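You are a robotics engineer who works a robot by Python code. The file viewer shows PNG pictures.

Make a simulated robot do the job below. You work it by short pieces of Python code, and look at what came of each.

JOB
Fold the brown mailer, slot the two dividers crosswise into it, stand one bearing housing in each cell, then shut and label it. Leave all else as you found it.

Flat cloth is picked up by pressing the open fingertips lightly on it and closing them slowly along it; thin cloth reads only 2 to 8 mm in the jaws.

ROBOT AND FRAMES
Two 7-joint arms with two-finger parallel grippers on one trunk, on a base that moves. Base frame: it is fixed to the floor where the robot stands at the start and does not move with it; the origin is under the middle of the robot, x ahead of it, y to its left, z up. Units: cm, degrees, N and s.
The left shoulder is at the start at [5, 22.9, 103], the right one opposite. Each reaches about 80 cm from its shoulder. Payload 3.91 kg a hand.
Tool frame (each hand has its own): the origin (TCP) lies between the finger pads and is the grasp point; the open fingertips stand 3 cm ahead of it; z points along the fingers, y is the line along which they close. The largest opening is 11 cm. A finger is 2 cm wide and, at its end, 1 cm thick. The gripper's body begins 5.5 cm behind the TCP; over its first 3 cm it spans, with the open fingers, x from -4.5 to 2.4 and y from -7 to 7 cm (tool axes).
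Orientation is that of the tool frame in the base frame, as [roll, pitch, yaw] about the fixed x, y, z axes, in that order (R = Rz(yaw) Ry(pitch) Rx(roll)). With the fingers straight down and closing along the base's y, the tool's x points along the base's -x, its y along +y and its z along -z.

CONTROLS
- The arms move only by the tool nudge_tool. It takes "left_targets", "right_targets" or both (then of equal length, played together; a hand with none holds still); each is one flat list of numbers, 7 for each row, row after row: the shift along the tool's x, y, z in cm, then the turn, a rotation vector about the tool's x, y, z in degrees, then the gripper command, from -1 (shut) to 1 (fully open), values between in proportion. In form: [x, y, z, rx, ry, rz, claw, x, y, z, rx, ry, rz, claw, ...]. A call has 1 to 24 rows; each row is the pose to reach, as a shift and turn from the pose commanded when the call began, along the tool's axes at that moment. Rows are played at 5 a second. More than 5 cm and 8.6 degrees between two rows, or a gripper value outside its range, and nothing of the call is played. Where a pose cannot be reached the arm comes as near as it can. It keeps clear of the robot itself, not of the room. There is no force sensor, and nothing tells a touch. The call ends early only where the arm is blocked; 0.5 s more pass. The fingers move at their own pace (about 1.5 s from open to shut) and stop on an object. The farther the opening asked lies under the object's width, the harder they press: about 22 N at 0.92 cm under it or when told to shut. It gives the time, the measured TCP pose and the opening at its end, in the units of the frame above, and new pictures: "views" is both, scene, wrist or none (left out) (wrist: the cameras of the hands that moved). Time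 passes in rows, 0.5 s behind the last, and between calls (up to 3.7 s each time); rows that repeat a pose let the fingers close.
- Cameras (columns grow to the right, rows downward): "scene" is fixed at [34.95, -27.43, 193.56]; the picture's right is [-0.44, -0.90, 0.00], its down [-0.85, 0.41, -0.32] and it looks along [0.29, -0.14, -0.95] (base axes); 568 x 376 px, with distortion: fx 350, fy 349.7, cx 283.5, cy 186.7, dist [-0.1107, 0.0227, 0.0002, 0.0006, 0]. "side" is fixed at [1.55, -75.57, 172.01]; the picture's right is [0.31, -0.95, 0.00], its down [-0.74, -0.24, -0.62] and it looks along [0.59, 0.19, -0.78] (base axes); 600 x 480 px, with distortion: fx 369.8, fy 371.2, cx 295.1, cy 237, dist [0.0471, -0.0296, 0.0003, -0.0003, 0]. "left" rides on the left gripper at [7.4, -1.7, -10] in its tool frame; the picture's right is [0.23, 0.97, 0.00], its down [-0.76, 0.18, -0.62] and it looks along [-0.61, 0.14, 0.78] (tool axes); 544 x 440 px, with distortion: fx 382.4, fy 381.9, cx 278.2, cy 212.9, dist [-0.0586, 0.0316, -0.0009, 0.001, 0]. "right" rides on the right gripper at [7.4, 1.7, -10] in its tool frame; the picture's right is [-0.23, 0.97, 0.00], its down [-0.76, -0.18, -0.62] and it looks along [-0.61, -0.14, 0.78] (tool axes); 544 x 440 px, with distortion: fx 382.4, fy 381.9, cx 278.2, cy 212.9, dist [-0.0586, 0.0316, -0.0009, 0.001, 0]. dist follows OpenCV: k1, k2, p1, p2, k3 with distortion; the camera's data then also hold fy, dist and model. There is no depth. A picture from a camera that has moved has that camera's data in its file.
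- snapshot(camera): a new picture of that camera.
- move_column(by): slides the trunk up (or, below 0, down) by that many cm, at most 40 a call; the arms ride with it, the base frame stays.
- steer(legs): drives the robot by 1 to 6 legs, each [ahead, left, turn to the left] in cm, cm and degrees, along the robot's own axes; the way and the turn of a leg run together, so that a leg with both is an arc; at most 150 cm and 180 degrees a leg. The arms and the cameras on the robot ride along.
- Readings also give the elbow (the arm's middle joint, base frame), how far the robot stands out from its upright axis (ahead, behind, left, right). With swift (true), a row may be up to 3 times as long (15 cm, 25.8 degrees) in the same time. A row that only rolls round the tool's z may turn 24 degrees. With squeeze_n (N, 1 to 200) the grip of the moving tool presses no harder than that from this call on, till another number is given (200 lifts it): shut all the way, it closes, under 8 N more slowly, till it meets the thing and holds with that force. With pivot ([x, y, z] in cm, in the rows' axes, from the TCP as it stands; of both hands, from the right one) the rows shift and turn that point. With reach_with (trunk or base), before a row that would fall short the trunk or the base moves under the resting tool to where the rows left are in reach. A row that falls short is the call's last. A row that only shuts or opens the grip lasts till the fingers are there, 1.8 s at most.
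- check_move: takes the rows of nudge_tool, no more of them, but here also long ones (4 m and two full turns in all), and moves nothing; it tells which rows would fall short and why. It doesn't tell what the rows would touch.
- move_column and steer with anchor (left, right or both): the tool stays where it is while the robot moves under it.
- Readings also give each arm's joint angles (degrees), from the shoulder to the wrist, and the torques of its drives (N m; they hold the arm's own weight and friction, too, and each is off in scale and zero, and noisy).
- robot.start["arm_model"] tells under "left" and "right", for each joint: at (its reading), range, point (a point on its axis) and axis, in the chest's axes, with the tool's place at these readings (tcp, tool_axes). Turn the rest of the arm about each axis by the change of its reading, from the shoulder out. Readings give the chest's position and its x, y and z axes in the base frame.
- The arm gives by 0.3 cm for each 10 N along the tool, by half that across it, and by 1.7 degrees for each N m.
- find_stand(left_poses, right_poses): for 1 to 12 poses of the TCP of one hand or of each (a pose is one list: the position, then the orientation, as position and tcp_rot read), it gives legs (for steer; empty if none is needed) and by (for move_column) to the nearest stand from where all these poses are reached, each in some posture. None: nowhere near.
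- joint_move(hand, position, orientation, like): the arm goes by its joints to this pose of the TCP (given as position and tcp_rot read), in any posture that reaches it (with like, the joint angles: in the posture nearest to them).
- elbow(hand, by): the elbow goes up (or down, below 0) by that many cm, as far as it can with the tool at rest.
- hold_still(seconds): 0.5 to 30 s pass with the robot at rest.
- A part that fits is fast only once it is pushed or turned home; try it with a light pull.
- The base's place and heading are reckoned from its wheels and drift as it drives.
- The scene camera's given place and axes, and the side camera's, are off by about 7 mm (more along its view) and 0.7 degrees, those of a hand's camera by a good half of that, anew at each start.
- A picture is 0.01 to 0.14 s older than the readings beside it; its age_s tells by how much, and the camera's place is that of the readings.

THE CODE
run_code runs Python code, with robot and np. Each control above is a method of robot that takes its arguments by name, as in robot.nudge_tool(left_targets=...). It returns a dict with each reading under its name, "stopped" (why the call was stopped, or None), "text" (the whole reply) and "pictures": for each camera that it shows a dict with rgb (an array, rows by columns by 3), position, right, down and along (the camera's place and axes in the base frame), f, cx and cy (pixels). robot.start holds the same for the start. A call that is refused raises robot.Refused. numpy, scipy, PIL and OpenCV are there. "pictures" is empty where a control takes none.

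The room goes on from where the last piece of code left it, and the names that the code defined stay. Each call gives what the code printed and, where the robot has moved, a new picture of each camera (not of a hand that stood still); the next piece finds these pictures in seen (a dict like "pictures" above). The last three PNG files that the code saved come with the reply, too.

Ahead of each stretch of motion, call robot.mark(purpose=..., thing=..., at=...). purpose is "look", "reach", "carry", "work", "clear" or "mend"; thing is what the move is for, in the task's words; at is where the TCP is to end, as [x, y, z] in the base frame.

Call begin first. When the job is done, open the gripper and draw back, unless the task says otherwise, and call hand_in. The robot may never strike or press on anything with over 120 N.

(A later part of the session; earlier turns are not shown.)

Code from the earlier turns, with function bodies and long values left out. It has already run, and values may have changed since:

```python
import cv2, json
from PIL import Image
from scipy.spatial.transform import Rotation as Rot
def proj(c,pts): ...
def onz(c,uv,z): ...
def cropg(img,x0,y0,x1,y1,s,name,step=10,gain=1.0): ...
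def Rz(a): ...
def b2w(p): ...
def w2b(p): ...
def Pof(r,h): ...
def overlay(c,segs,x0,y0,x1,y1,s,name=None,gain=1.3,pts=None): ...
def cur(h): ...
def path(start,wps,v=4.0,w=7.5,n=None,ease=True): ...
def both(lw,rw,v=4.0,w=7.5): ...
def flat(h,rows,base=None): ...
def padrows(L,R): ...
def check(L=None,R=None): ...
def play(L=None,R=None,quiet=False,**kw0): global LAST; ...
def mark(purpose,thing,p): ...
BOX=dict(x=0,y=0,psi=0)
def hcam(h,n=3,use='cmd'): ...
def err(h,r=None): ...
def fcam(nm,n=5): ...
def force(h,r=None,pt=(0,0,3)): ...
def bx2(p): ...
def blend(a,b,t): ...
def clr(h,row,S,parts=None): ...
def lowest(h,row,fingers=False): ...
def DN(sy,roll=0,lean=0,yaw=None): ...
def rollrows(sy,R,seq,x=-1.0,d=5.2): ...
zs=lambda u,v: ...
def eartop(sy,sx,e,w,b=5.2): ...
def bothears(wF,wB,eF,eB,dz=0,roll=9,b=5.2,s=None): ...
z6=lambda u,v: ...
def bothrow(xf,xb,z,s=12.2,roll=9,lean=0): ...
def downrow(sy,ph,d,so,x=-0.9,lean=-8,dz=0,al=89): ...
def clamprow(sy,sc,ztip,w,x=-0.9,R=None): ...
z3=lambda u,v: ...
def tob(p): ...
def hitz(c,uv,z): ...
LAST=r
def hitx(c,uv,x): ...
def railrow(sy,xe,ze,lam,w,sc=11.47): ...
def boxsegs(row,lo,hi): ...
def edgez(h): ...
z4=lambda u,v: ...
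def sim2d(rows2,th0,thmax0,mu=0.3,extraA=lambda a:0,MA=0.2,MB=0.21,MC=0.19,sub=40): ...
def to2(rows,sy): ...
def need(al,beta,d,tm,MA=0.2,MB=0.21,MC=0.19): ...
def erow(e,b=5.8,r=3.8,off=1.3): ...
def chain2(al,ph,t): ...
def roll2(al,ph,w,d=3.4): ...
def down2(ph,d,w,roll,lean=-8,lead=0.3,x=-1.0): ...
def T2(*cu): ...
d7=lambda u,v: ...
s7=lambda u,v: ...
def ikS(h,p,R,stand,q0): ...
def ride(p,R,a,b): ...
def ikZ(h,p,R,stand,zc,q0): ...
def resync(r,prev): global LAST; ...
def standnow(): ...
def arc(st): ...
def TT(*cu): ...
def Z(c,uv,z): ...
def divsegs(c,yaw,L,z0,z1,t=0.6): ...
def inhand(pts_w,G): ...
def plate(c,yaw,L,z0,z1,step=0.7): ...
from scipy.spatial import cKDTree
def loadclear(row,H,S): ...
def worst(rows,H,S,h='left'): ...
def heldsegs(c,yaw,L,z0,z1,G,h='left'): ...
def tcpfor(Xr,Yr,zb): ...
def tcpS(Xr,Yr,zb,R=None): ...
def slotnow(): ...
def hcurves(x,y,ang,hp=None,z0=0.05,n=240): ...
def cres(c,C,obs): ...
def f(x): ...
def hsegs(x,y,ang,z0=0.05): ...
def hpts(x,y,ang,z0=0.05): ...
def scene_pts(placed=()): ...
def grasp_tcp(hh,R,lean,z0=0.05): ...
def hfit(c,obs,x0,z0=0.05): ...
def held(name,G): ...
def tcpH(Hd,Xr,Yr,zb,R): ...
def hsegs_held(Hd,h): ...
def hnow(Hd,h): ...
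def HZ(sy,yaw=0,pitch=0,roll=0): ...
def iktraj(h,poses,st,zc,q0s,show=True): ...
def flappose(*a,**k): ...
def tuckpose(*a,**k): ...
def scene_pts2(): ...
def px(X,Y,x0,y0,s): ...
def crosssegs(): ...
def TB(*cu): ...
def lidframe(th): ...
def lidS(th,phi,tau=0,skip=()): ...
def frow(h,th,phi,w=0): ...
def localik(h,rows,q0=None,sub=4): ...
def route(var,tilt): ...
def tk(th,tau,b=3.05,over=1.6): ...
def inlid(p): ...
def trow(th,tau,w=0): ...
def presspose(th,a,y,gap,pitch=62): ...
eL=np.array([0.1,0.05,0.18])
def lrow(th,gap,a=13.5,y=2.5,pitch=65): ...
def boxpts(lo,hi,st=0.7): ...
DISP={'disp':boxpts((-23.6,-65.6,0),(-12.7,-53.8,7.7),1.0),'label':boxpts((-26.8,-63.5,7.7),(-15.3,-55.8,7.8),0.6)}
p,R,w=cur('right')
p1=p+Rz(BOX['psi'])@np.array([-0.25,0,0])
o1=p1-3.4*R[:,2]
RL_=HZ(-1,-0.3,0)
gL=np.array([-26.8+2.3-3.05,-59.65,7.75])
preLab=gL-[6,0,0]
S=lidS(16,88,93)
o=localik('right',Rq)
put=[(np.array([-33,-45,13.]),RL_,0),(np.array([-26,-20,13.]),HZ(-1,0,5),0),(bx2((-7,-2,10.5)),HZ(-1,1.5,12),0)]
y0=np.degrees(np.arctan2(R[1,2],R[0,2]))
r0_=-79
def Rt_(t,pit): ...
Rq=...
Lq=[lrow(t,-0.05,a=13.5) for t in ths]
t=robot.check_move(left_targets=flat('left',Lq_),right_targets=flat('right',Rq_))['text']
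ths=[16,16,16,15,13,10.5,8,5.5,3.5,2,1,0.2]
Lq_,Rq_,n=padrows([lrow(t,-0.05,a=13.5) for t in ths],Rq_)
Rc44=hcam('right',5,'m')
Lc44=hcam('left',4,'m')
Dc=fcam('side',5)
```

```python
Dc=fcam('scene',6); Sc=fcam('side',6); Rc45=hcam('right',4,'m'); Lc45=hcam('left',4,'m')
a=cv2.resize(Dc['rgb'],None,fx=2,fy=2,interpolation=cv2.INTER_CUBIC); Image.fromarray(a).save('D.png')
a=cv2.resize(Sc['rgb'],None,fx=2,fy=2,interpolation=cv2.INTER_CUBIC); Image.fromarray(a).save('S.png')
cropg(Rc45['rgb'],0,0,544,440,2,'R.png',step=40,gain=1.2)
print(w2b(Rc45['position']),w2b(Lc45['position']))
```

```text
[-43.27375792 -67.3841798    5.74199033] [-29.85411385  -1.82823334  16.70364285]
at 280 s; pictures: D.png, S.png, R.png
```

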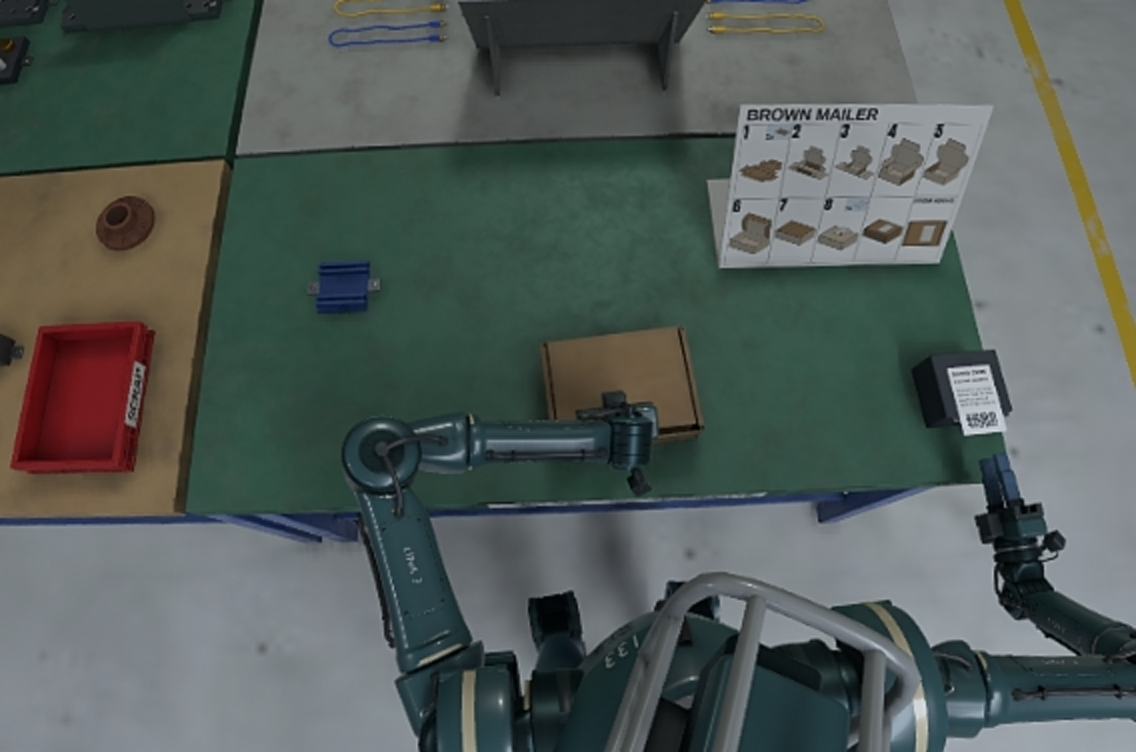

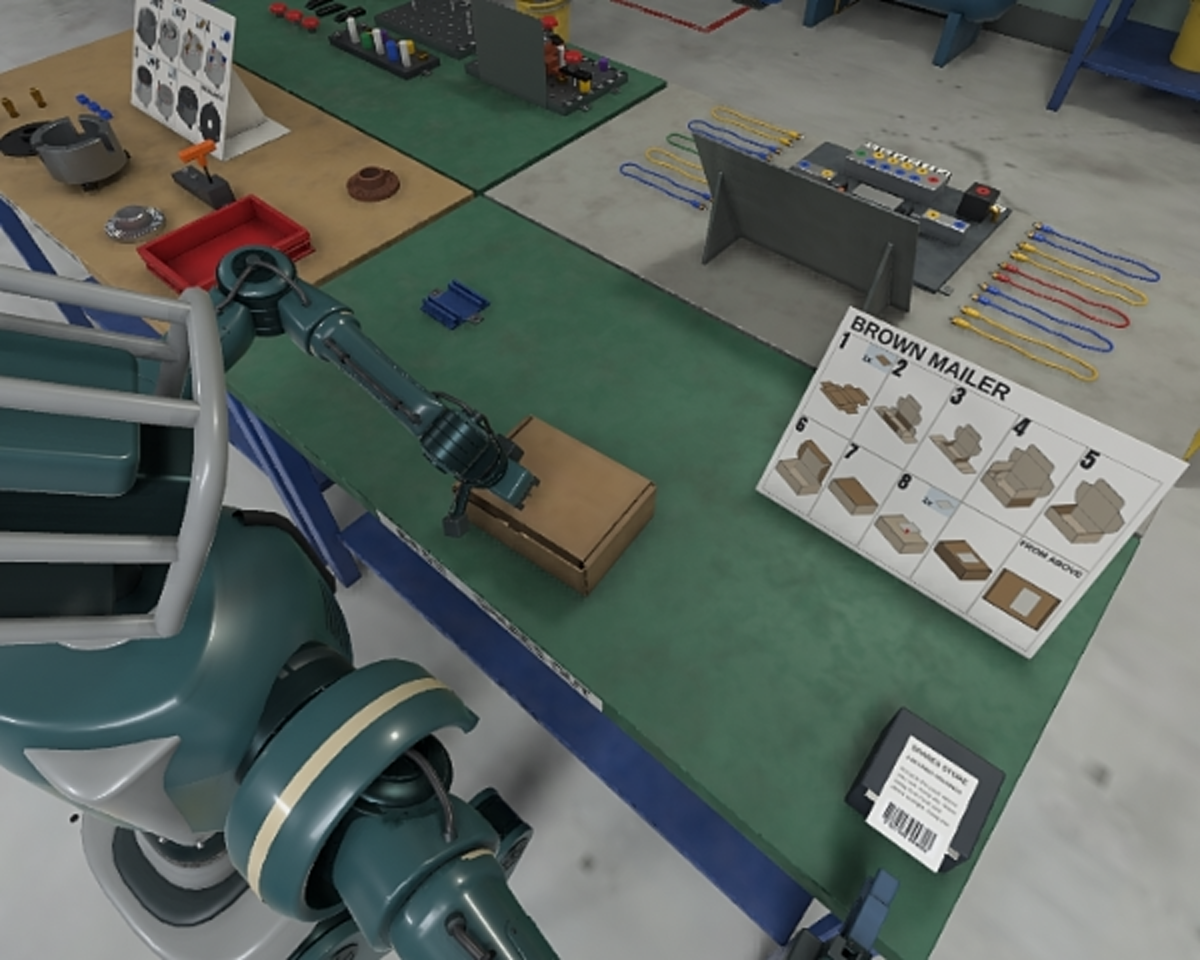

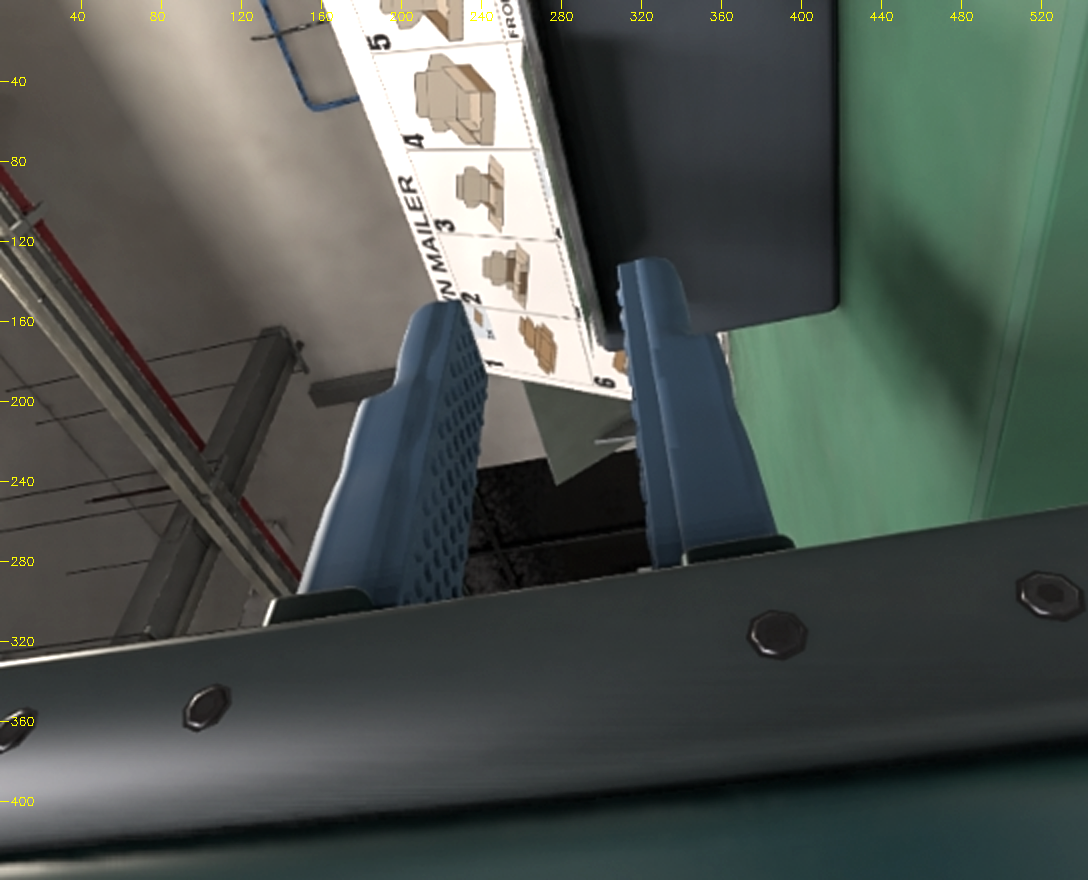

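```python
LAB=np.array([(-15.26,-55.88,7.9),(-15.33,-63.6,7.88),(-26.82,-63.46,7.68),(-26.79,-55.8,7.69)])
print(proj(Rc45,b2w(LAB)))
cropg(Rc45['rgb'],220,0,340,200,5,'R1.png',step=10,gain=1.0)
segs=[(b2w(LAB[i]),b2w(LAB[(i+1)%4])) for i in range(4)]
overlay(Rc45,segs,220,0,340,200,5,'R2.png',1.0)
cropg(Sc['rgb'],410,340,510,450,8,'S1.png',step=10,gain=1.1)
```

```text
[[287.73493163 103.5009011 ]
 [262.84597901  -6.23738259]
 [257.09142435  42.9921682 ]
 [294.48796909 191.0721965 ]]
at 280 s; pictures: R1.png, R2.png, S1.png
```

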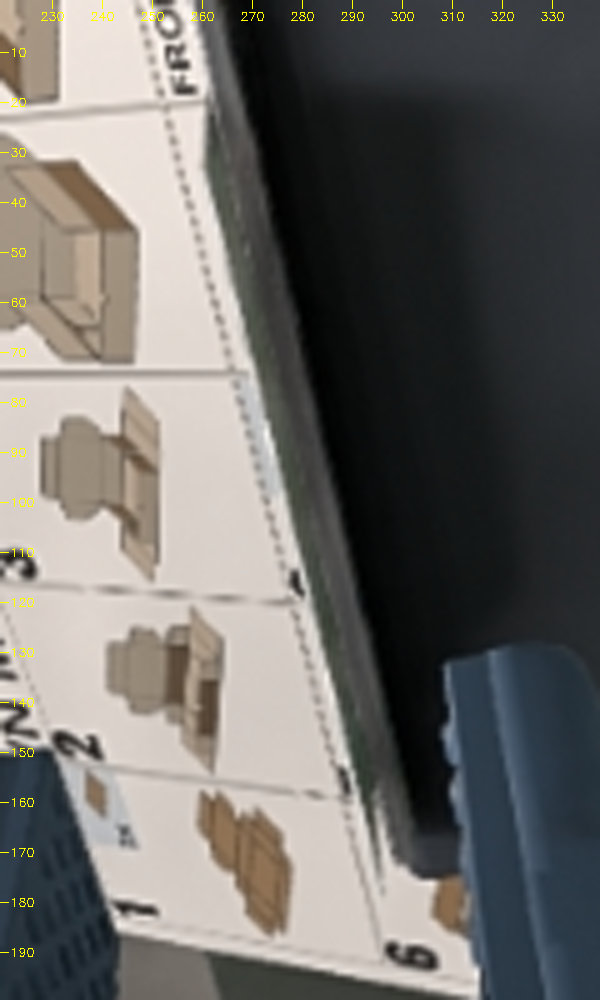

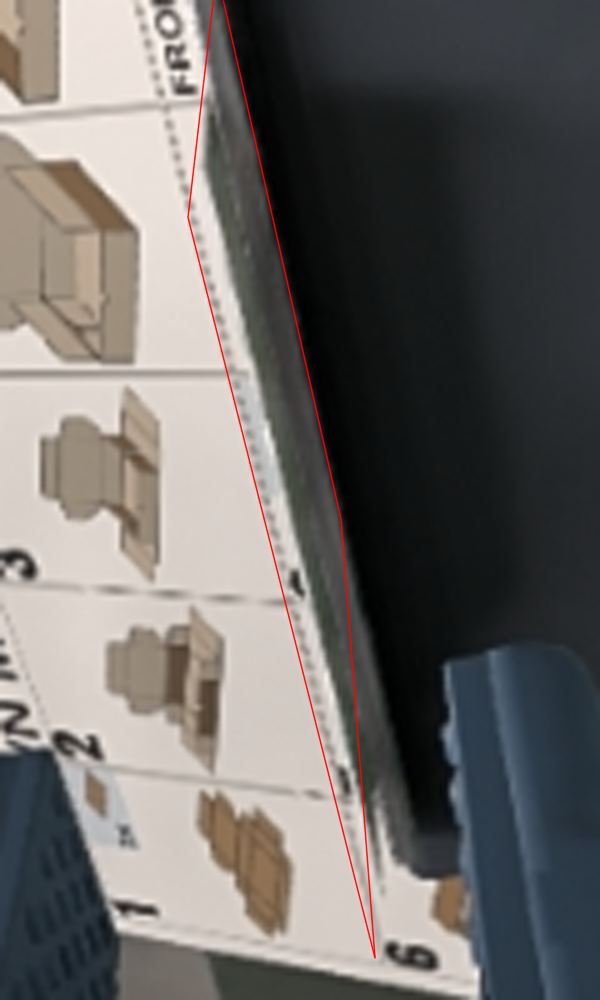

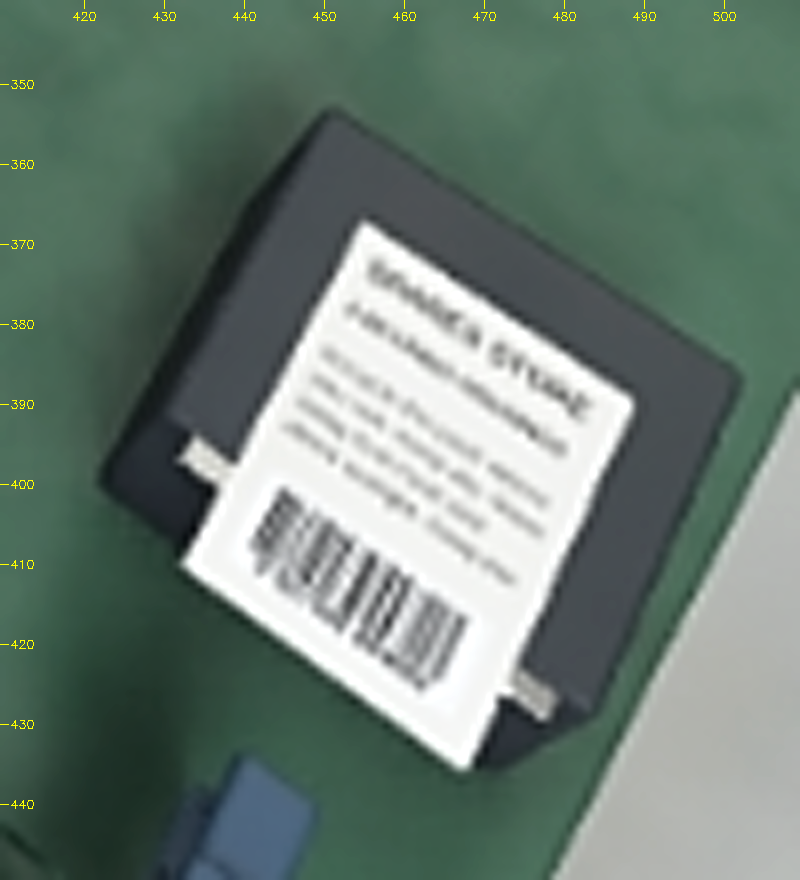

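```python
print(proj(Sc,b2w(LAB)),proj(Dc,b2w(LAB)))
print('FR',TT((Rc45,(260.4,33)),(Sc,(468,436))),'FL',TT((Rc45,(296,178)),(Sc,(432,410))))
cropg(Dc['rgb'],445,165,525,260,9,'D1.png',step=10,gain=1.1)
for uv in [(260.4,33),(296,178)]:
    o=w2b(Rc45['position']); p=w2b(onz(Rc45,uv,87.5))[0]; d=p-o
    for X in (-27.5,-27,-26.8,-26.5,-26):
        print(uv,(o+d*(X-o[0])/d[0]).round(2))
# fingertip positions seen by fixed cams vs kinematics
p,R,g=cur('right'); pm=w2b(Pof(LAST,'right'))
tips=[pm+R@np.array([sx,sy*(1.5+1.0),3.05]) for sx in(-1,1) for sy in (-1,1)]
print(np.round(tips,2),proj(Sc,b2w(np.array(tips))),proj(Dc,b2w(np.array(tips))))
```

```text
[[454.71402993 366.79507298]
 [489.17948402 389.76033817]
 [467.15124215 436.65330861]
 [431.43974821 410.56387349]] [[473.00726465 183.30853434]
 [494.21795537 181.44320214]
 [503.12170313 214.90957943]
 [481.62346797 217.28656164]]
FR (array([-26.5 , -63.66,   7.47]), array([1.9, 0.4])) FL (array([-26.38, -56.06,   7.44]), array([4.2, 1.1]))
(260.4, 33) [-27.5  -63.95   7.38]
(260.4, 33) [-27.   -63.84   7.43]
(260.4, 33) [-26.8  -63.8    7.45]
(260.4, 33) [-26.5  -63.73   7.48]
(260.4, 33) [-26.   -63.63   7.54]
(296, 178) [-27.5  -57.06   7.37]
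(296, 178) [-27.   -56.73   7.43]
(296, 178) [-26.8  -56.6    7.45]
(296, 178) [-26.5  -56.4    7.48]
(296, 178) [-26.   -56.07   7.53]
[[-30.31 -58.89  10.31]
 [-30.31 -58.89   5.31]
 [-30.32 -60.89  10.31]
 [-30.32 -60.89   5.31]] [[442.09082364 433.16713077]
 [434.79028539 438.30561209]
 [451.88013675 440.4973216 ]
 [443.99595336 445.31477976]] [[497.87297685 225.11153548]
 [489.2136485  228.50083451]
 [503.62793878 224.45177208]
 [494.77697973 227.86147724]]
at 280 s; pictures: D1.png
```

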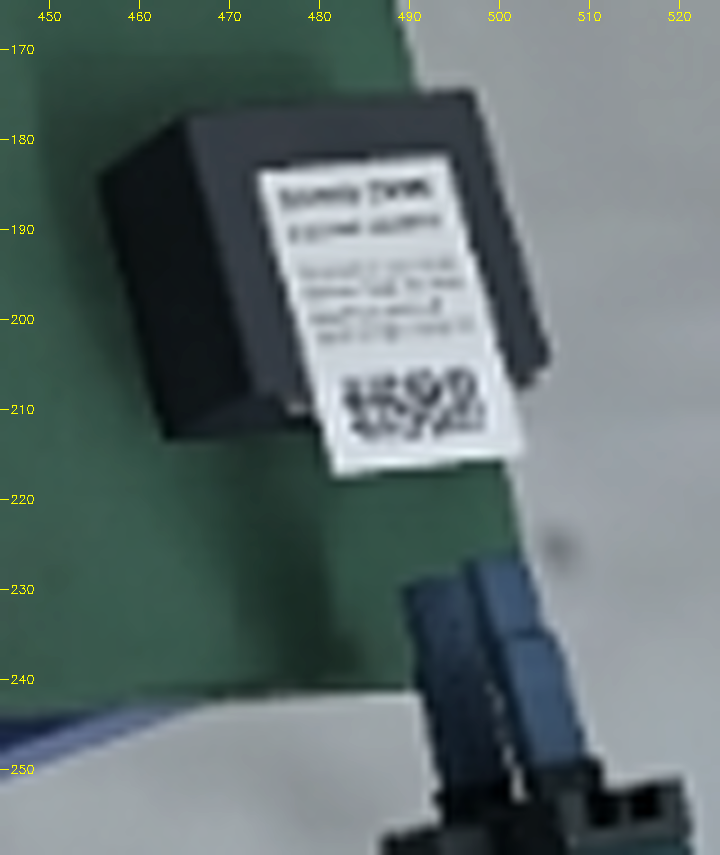

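```python
cropg(Sc['rgb'],220,195,340,310,8,'S1.png',step=10,gain=1.3)
cropg(Lc45['rgb'],0,0,544,440,2,'L.png',step=40,gain=1.2)
cropg(Sc['rgb'],400,225,560,335,7,'S2.png',step=20,gain=1.1)
print(force('left'),err('left'),force('right'),eL)
```

```text
[-0.7  0.3  1.1] [0.07645068 0.06033396 0.21606391] [2.4 0.3 0.3] [0.1  0.05 0.18]
at 280 s; pictures: S1.png, L.png, S2.png
```

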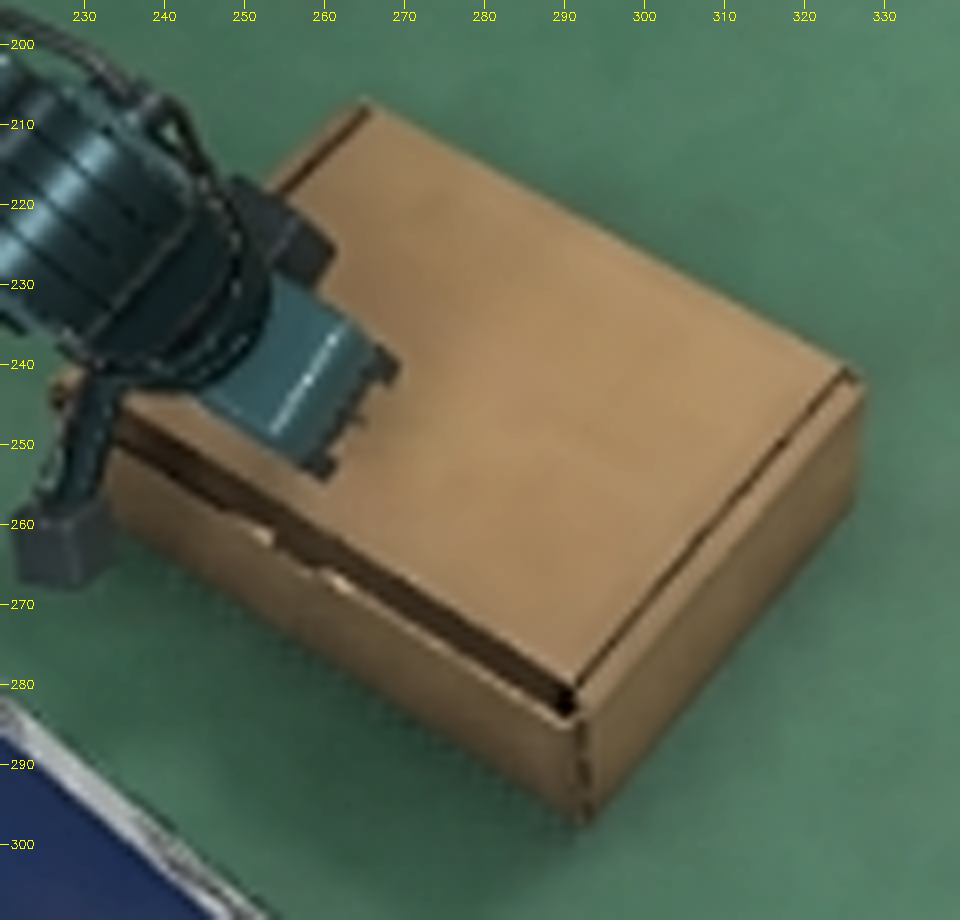

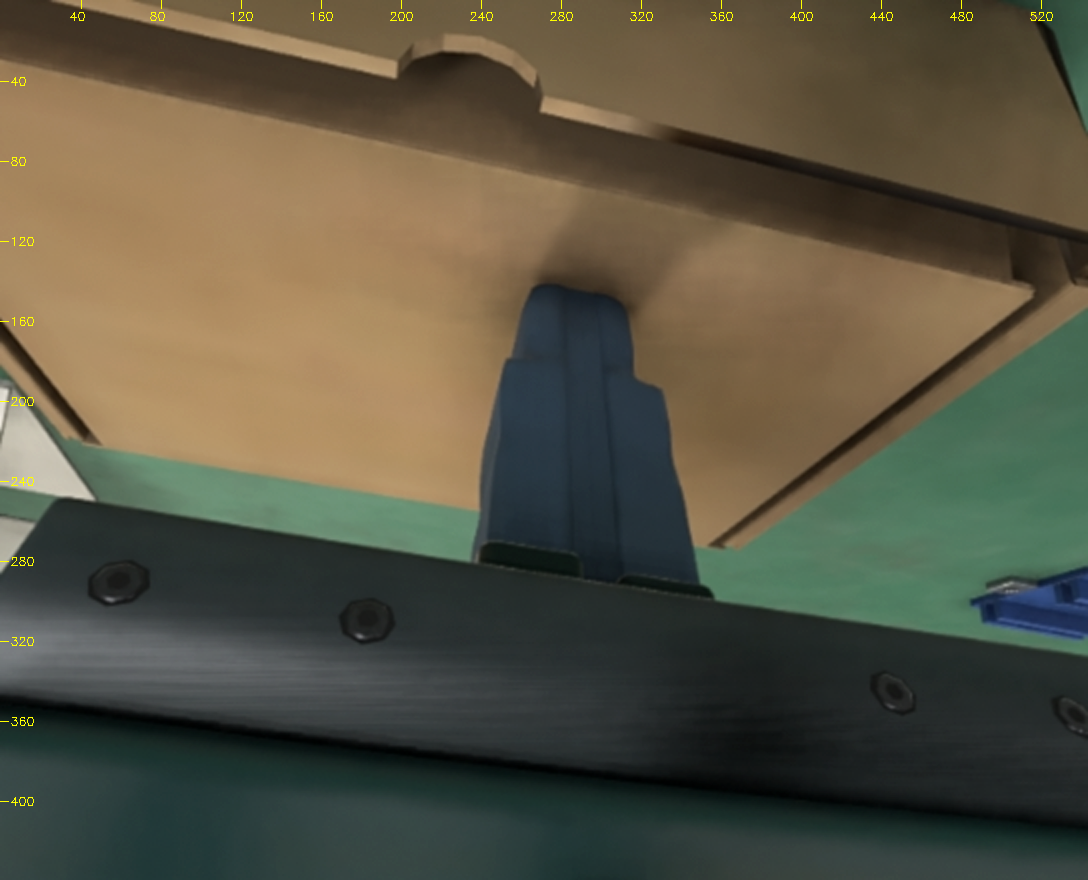

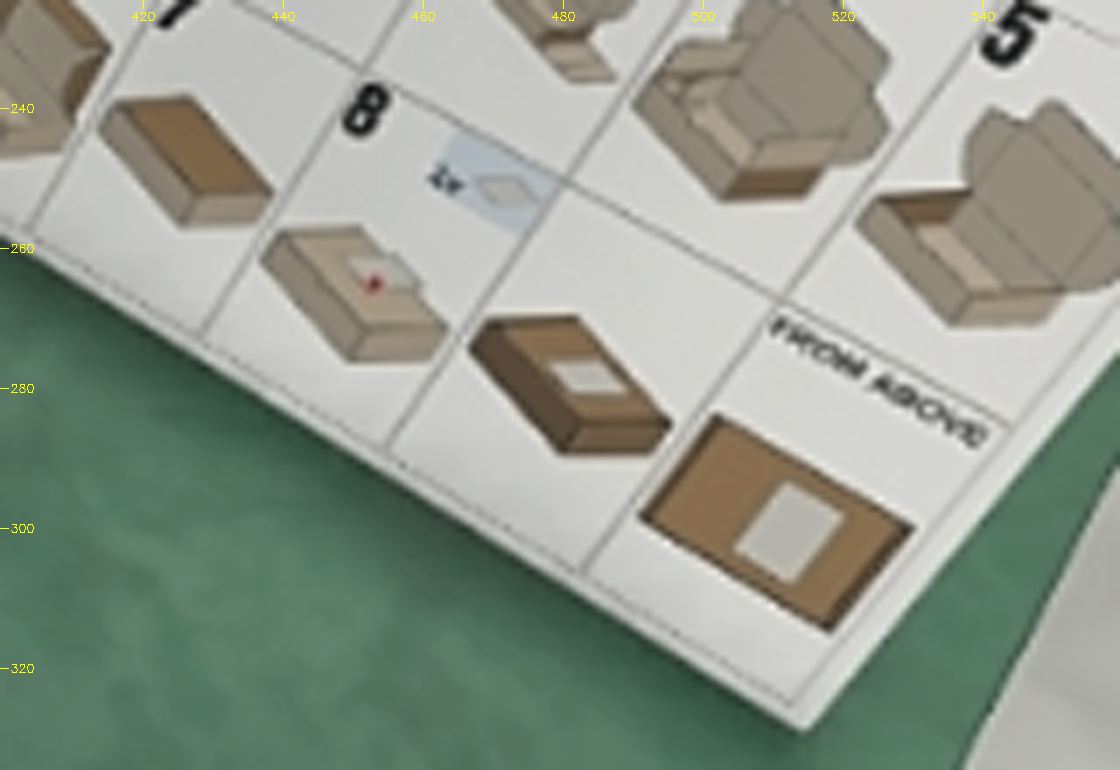

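```python
gL=np.array([-27.65,-59.68,7.45]); RL_=HZ(-1,-0.3,0)
Lw=[lrow(-2.0,-0.05)]; Rw=[((-31,-59.72,7.5),RL_,3.0),(gL,RL_,3.0)]
print(cur('left')[0],Lw[0][0])
L,R=both(Lw,Rw,v=1.6)
check(L,R)
mark('reach','label',gL)
play(L,R)
print(force('left'),err('left'),force('right'),err('right'))
Rc46=hcam('right',3,'m'); Lc46=hcam('left',3,'m'); Sc=fcam('side',5)
cropg(Rc46['rgb'],120,0,440,320,3,'R.png',step=20,gain=1.2)
cropg(Lc46['rgb'],0,0,544,440,2,'L.png',step=40,gain=1.2)
cropg(Sc['rgb'],410,340,510,460,8,'S1.png',step=10,gain=1.1)
```

```text
[-18.47032141   0.546916    10.54393609] [-18.4656365    0.54703704  10.02561481]
5 rows: every row is in reach
left at [-18.28   0.51  10.24] err [ 0.18 -0.04  0.21] rot err [-0.1 -0.4  0.1] w 0.0 q [94.5, 18.2, -106.6, 109.7, 62.9, -76.8, 99.2] tq [10.81, -0.1, 4.77, -0.31, -0.15, 0.07, 0.04] elbow [-28.  29.  36.]
right at [-27.5  -59.95   7.49] err [ 0.15 -0.27  0.04] rot err [-0.2 -0.3  0.3] w 2.96 q [56.1, 96.0, -119.2, 90.3, -95.5, -63.6, 95.5] tq [2.25, 9.04, 2.88, -0.79, 0.11, -0.98, -0.03] elbow [-60. -55.  34.]
clock 281.3 chest [-63.   -1.4  33.8] stopped: None
[-0.7  0.3  4.2] [ 0.18247065 -0.03748268  0.21438519] [ 2.1  0.1 -0.3] [ 0.15237733 -0.26747406  0.04      ]
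at 281 s; pictures: scene, right, left, side, R.png, L.png, S1.png
```

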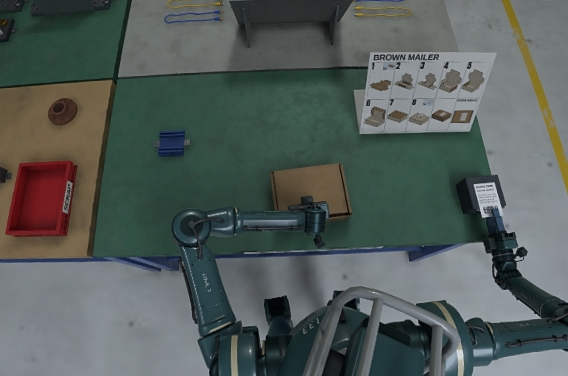

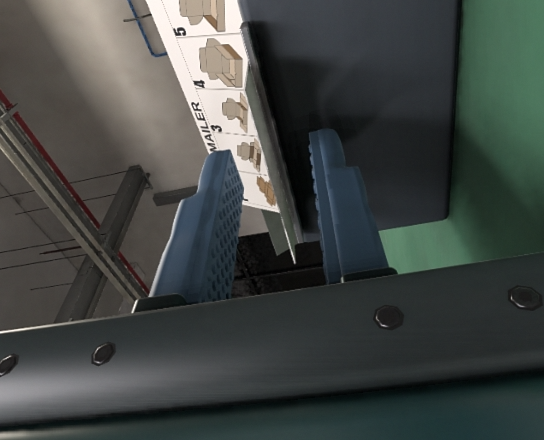

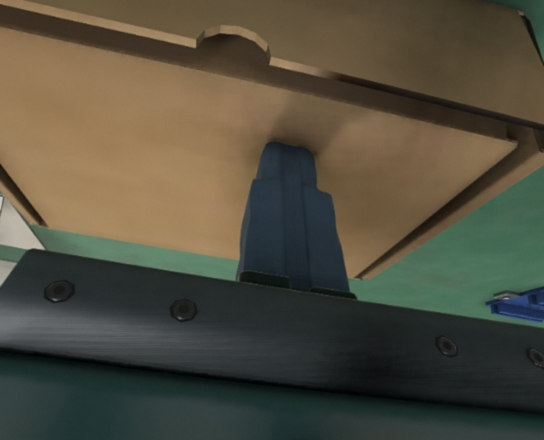

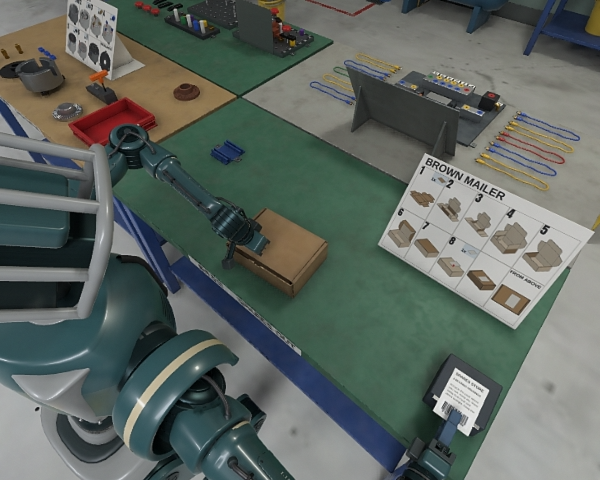

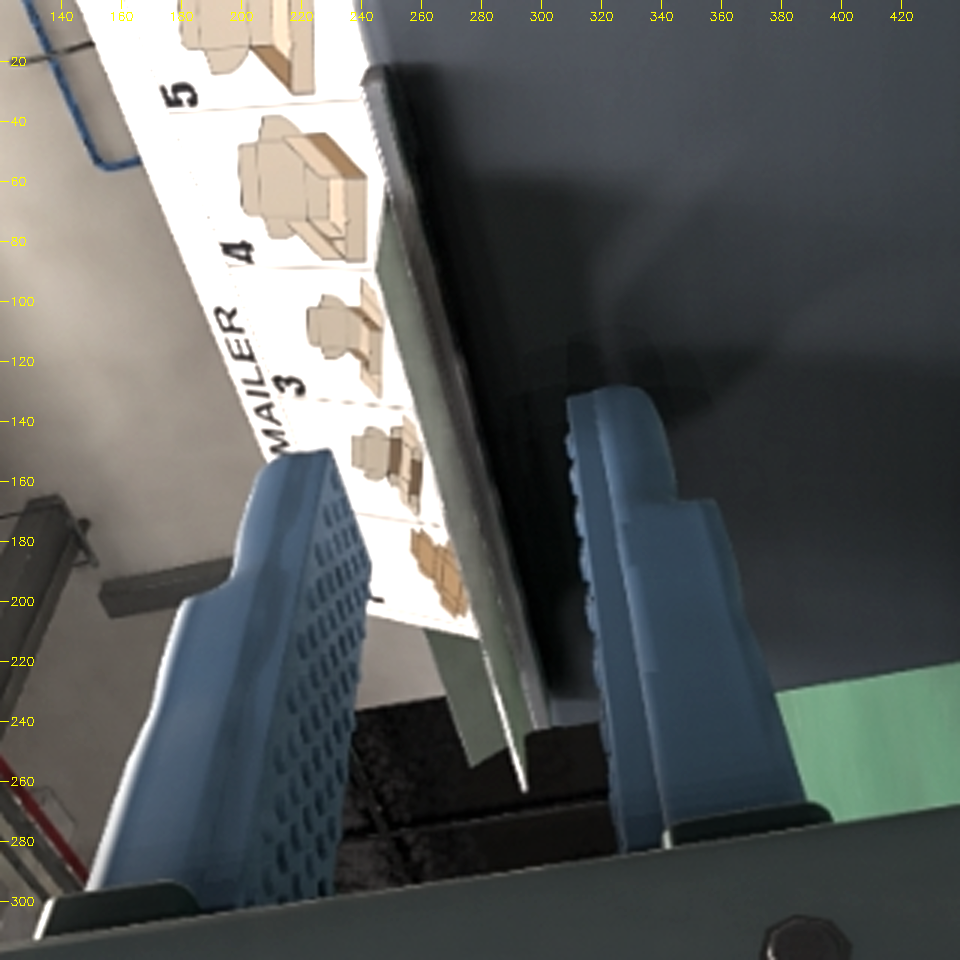

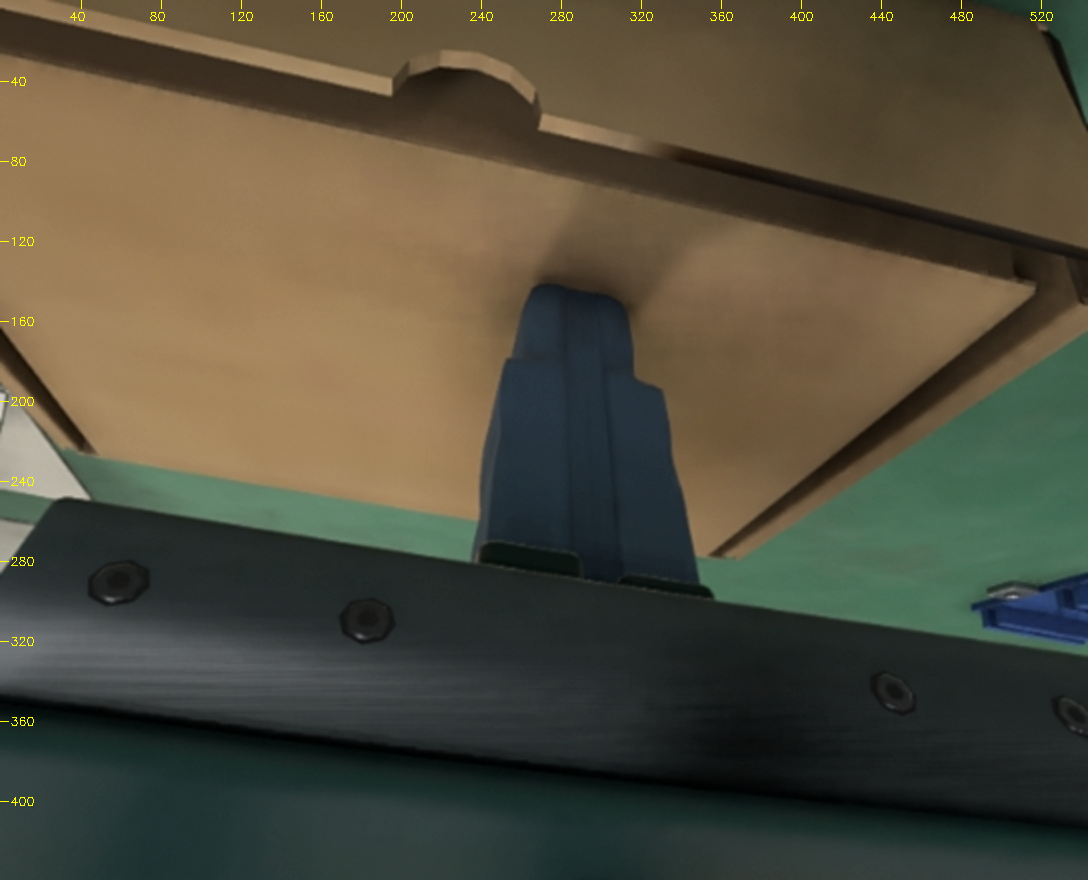

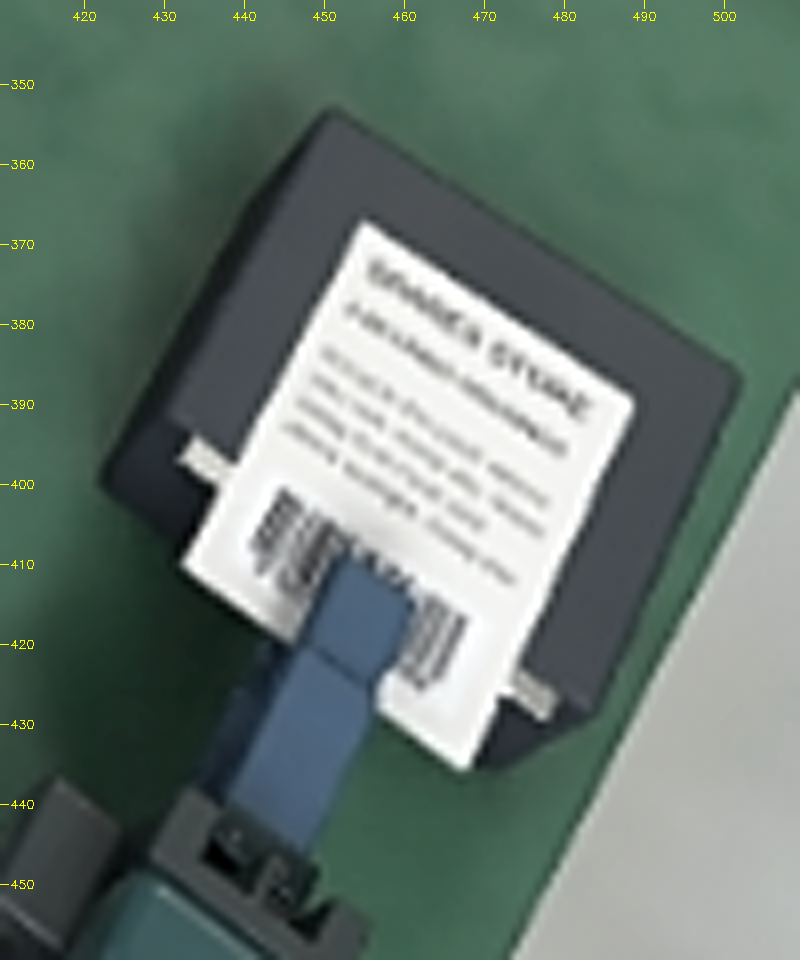

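```python
print('FR',TT((Rc45,(260.4,33)),(Rc46,(245,89.5))),'FL',TT((Rc45,(296,178)),(Rc46,(294.7,263.5))))
print('FR',TT((Rc46,(245,89.5)),(Sc,(468,436))),'FL',TT((Rc46,(294.7,263.5)),(Sc,(432,410))))
print('bar R',TT((Rc46,(239.5,27)),(Sc,(478,429.7))),'bar L',TT((Rc46,(297.5,243)),(Sc,(431.8,397))))
for uv in [(245,89.5),(294.7,263.5),(249,65),(239.5,27),(297.5,243)]:
    o=w2b(Rc46['position']); p=w2b(onz(Rc46,uv,87.5))[0]; d=p-o
    print(uv,[(o+d*(X-o[0])/d[0]).round(2) for X in (-26.5,-24.3,-23.8)])
```

```text
FR (array([-26.71, -63.78,   7.46]), array([0.2, 0.3])) FL (array([-26.92, -56.68,   7.44]), array([0.1, 0.1]))
FR (array([-26.5 , -63.64,   7.47]), array([2. , 0.3])) FL (array([-26.43, -55.97,   7.5 ]), array([3.5, 0.7]))
bar R (array([-24.14, -64.82,   7.49]), array([3.4, 0.6])) bar L (array([-24.05, -54.85,   7.51]), array([3.7, 0.9]))
(245, 89.5) [array([-26.5 , -63.7 ,   7.49]), array([-24.3 , -62.93,   7.88]), array([-23.8 , -62.76,   7.97])]
(294.7, 263.5) [array([-26.5 , -56.24,   7.52]), array([-24.3 , -53.97,   7.92]), array([-23.8 , -53.46,   8.01])]
(249, 65) [array([-26.5 , -64.36,   7.18]), array([-24.3 , -63.72,   7.51]), array([-23.8 , -63.58,   7.59])]
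(239.5, 27) [array([-26.5 , -65.38,   7.16]), array([-24.3 , -64.95,   7.49]), array([-23.8 , -64.85,   7.56])]
(297.5, 243) [array([-26.5 , -57.35,   7.18]), array([-24.3 , -55.3 ,   7.52]), array([-23.8 , -54.84,   7.59])]
at 281 s; pictures: none, as the robot has not moved
```

```python
print(LAST['text'])
def lpt(x,y,z,pitch=80,w=0):
    R_=DN(1,0,-(90-pitch)); pt=bx2((x,y,z)); return (pt-R_@np.array([0.0,0,3.05])-eL,R_,w)
for pitch in (78,85,90):
    print(pitch)
    check(path('left',[lpt(-2,1,11,70),lpt(4.5,-2,13.5,pitch),lpt(4.5,-2,7.5,pitch),lpt(-4,-2,7.5,pitch)]))
```

```text
clock: 281.3
left_position: [56.83, -45.72, 90.24]
left_tcp_rot: [-179.9, 25.4, 161.4]
left_width: 0.0
left_joint angles: [94.5, 18.2, -106.6, 109.7, 62.9, -76.8, 99.2]
left_joint torques: [10.81, -0.1, 4.77, -0.31, -0.15, 0.07, 0.04]
left_elbow: [57.78, -15.36, 115.82]
right_position: [27.24, -99.24, 87.49]
right_tcp_rot: [-89.7, -0.2, -110.3]
right_width: 2.96
right_joint angles: [56.1, 96.0, -119.2, 90.3, -95.5, -63.6, 95.5]
right_joint torques: [2.25, 9.04, 2.88, -0.79, 0.11, -0.98, -0.03]
right_elbow: [-1.48, -83.7, 113.79]
left joints allow a turn about the tool's z of: [280.0, -120.0]
right joints allow a turn about the tool's z of: [70.0, -260.0]
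trunk travel left (down, up): [-36.0, 14.3]
robot x, y, heading: [14.15, -32.21, -20.4]
stands out: [46.8, 29.5, 36.7, 68.5]
chest position: [14.26, -32.01, 113.82]
chest axes: [[0.9379, -0.3469, 0.0003], [0.3469, 0.9379, 0.0], [-0.0003, 0.0002, 1.0]]
78
8 rows: every row is in reach
85
9 rows: every row is in reach
90
9 rows: every row is in reach
at 281 s; pictures: scene, side
```

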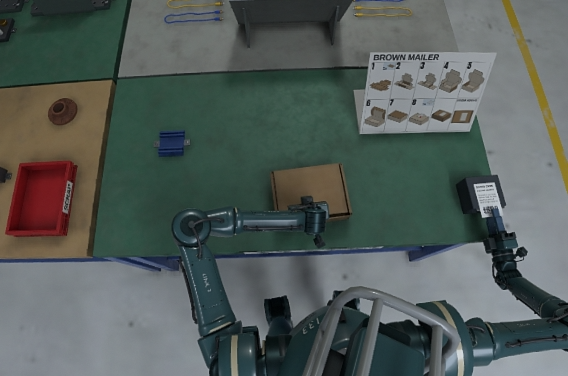

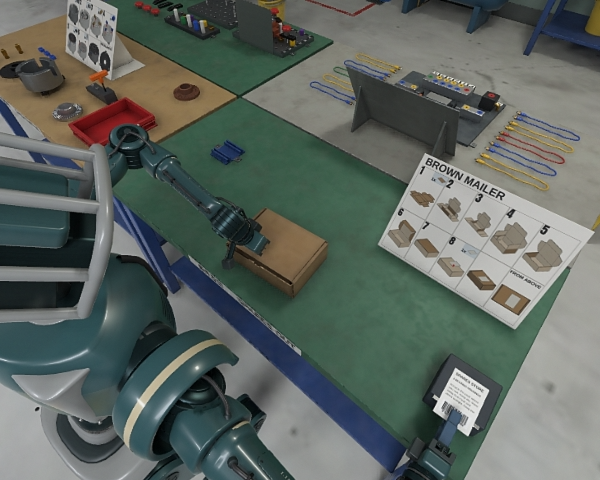

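```python
p0,R0l,_=cur('left')
L=path('left',[(p0+[0.3,0,2.0],R0l,0),lpt(3.5,-1.5,14.5,88)],v=3.5)
R=[(gL,RL_,0)]*len(L)
print(len(L))
mark('reach','label',gL)
play(L,R,squeeze_n=200)
print(force('left'),err('left'),force('right'),err('right'))
Rc47=hcam('right',3,'m'); Lc47=hcam('left',3,'m'); Sc=fcam('side',5); Dc=fcam('scene',5)
cropg(Rc47['rgb'],120,0,440,320,3,'R.png',step=20,gain=1.2)
cropg(Lc47['rgb'],0,0,544,440,2,'L.png',step=40,gain=1.2)
cropg(Sc['rgb'],220,195,340,310,8,'S1.png',step=10,gain=1.3)
```

```text
6
left at [-9.21 -3.05 17.53] err [0.26 0.18 0.16] rot err [-0.1 -0.1 -0.1] w 0.0 q [96.3, 4.1, -95.1, 63.6, 95.9, -87.6, 60.7] tq [14.95, 0.71, 5.49, -0.88, -0.11, 0.06, 0.03] elbow [-27.  21.  37.]
right at [-27.48 -59.89   7.52] err [ 0.17 -0.21  0.07] rot err [-0.1 -0.3  0.3] w 0.01 q [56.2, 96.4, -118.9, 90.6, -95.7, -63.3, 95.6] tq [1.55, 7.36, 2.35, -0.84, 0.01, -0.4, -0.02] elbow [-60. -55.  34.]
clock 282.8 chest [-62.9  -1.5  33.8] stopped: None
[-0.6 -0.1  0.1] [0.25985985 0.17502544 0.16185798] [ 0.5 -0.2  2.5] [ 0.17257658 -0.2067123   0.07      ]
at 283 s; pictures: scene, right, left, side, R.png, L.png, S1.png
```

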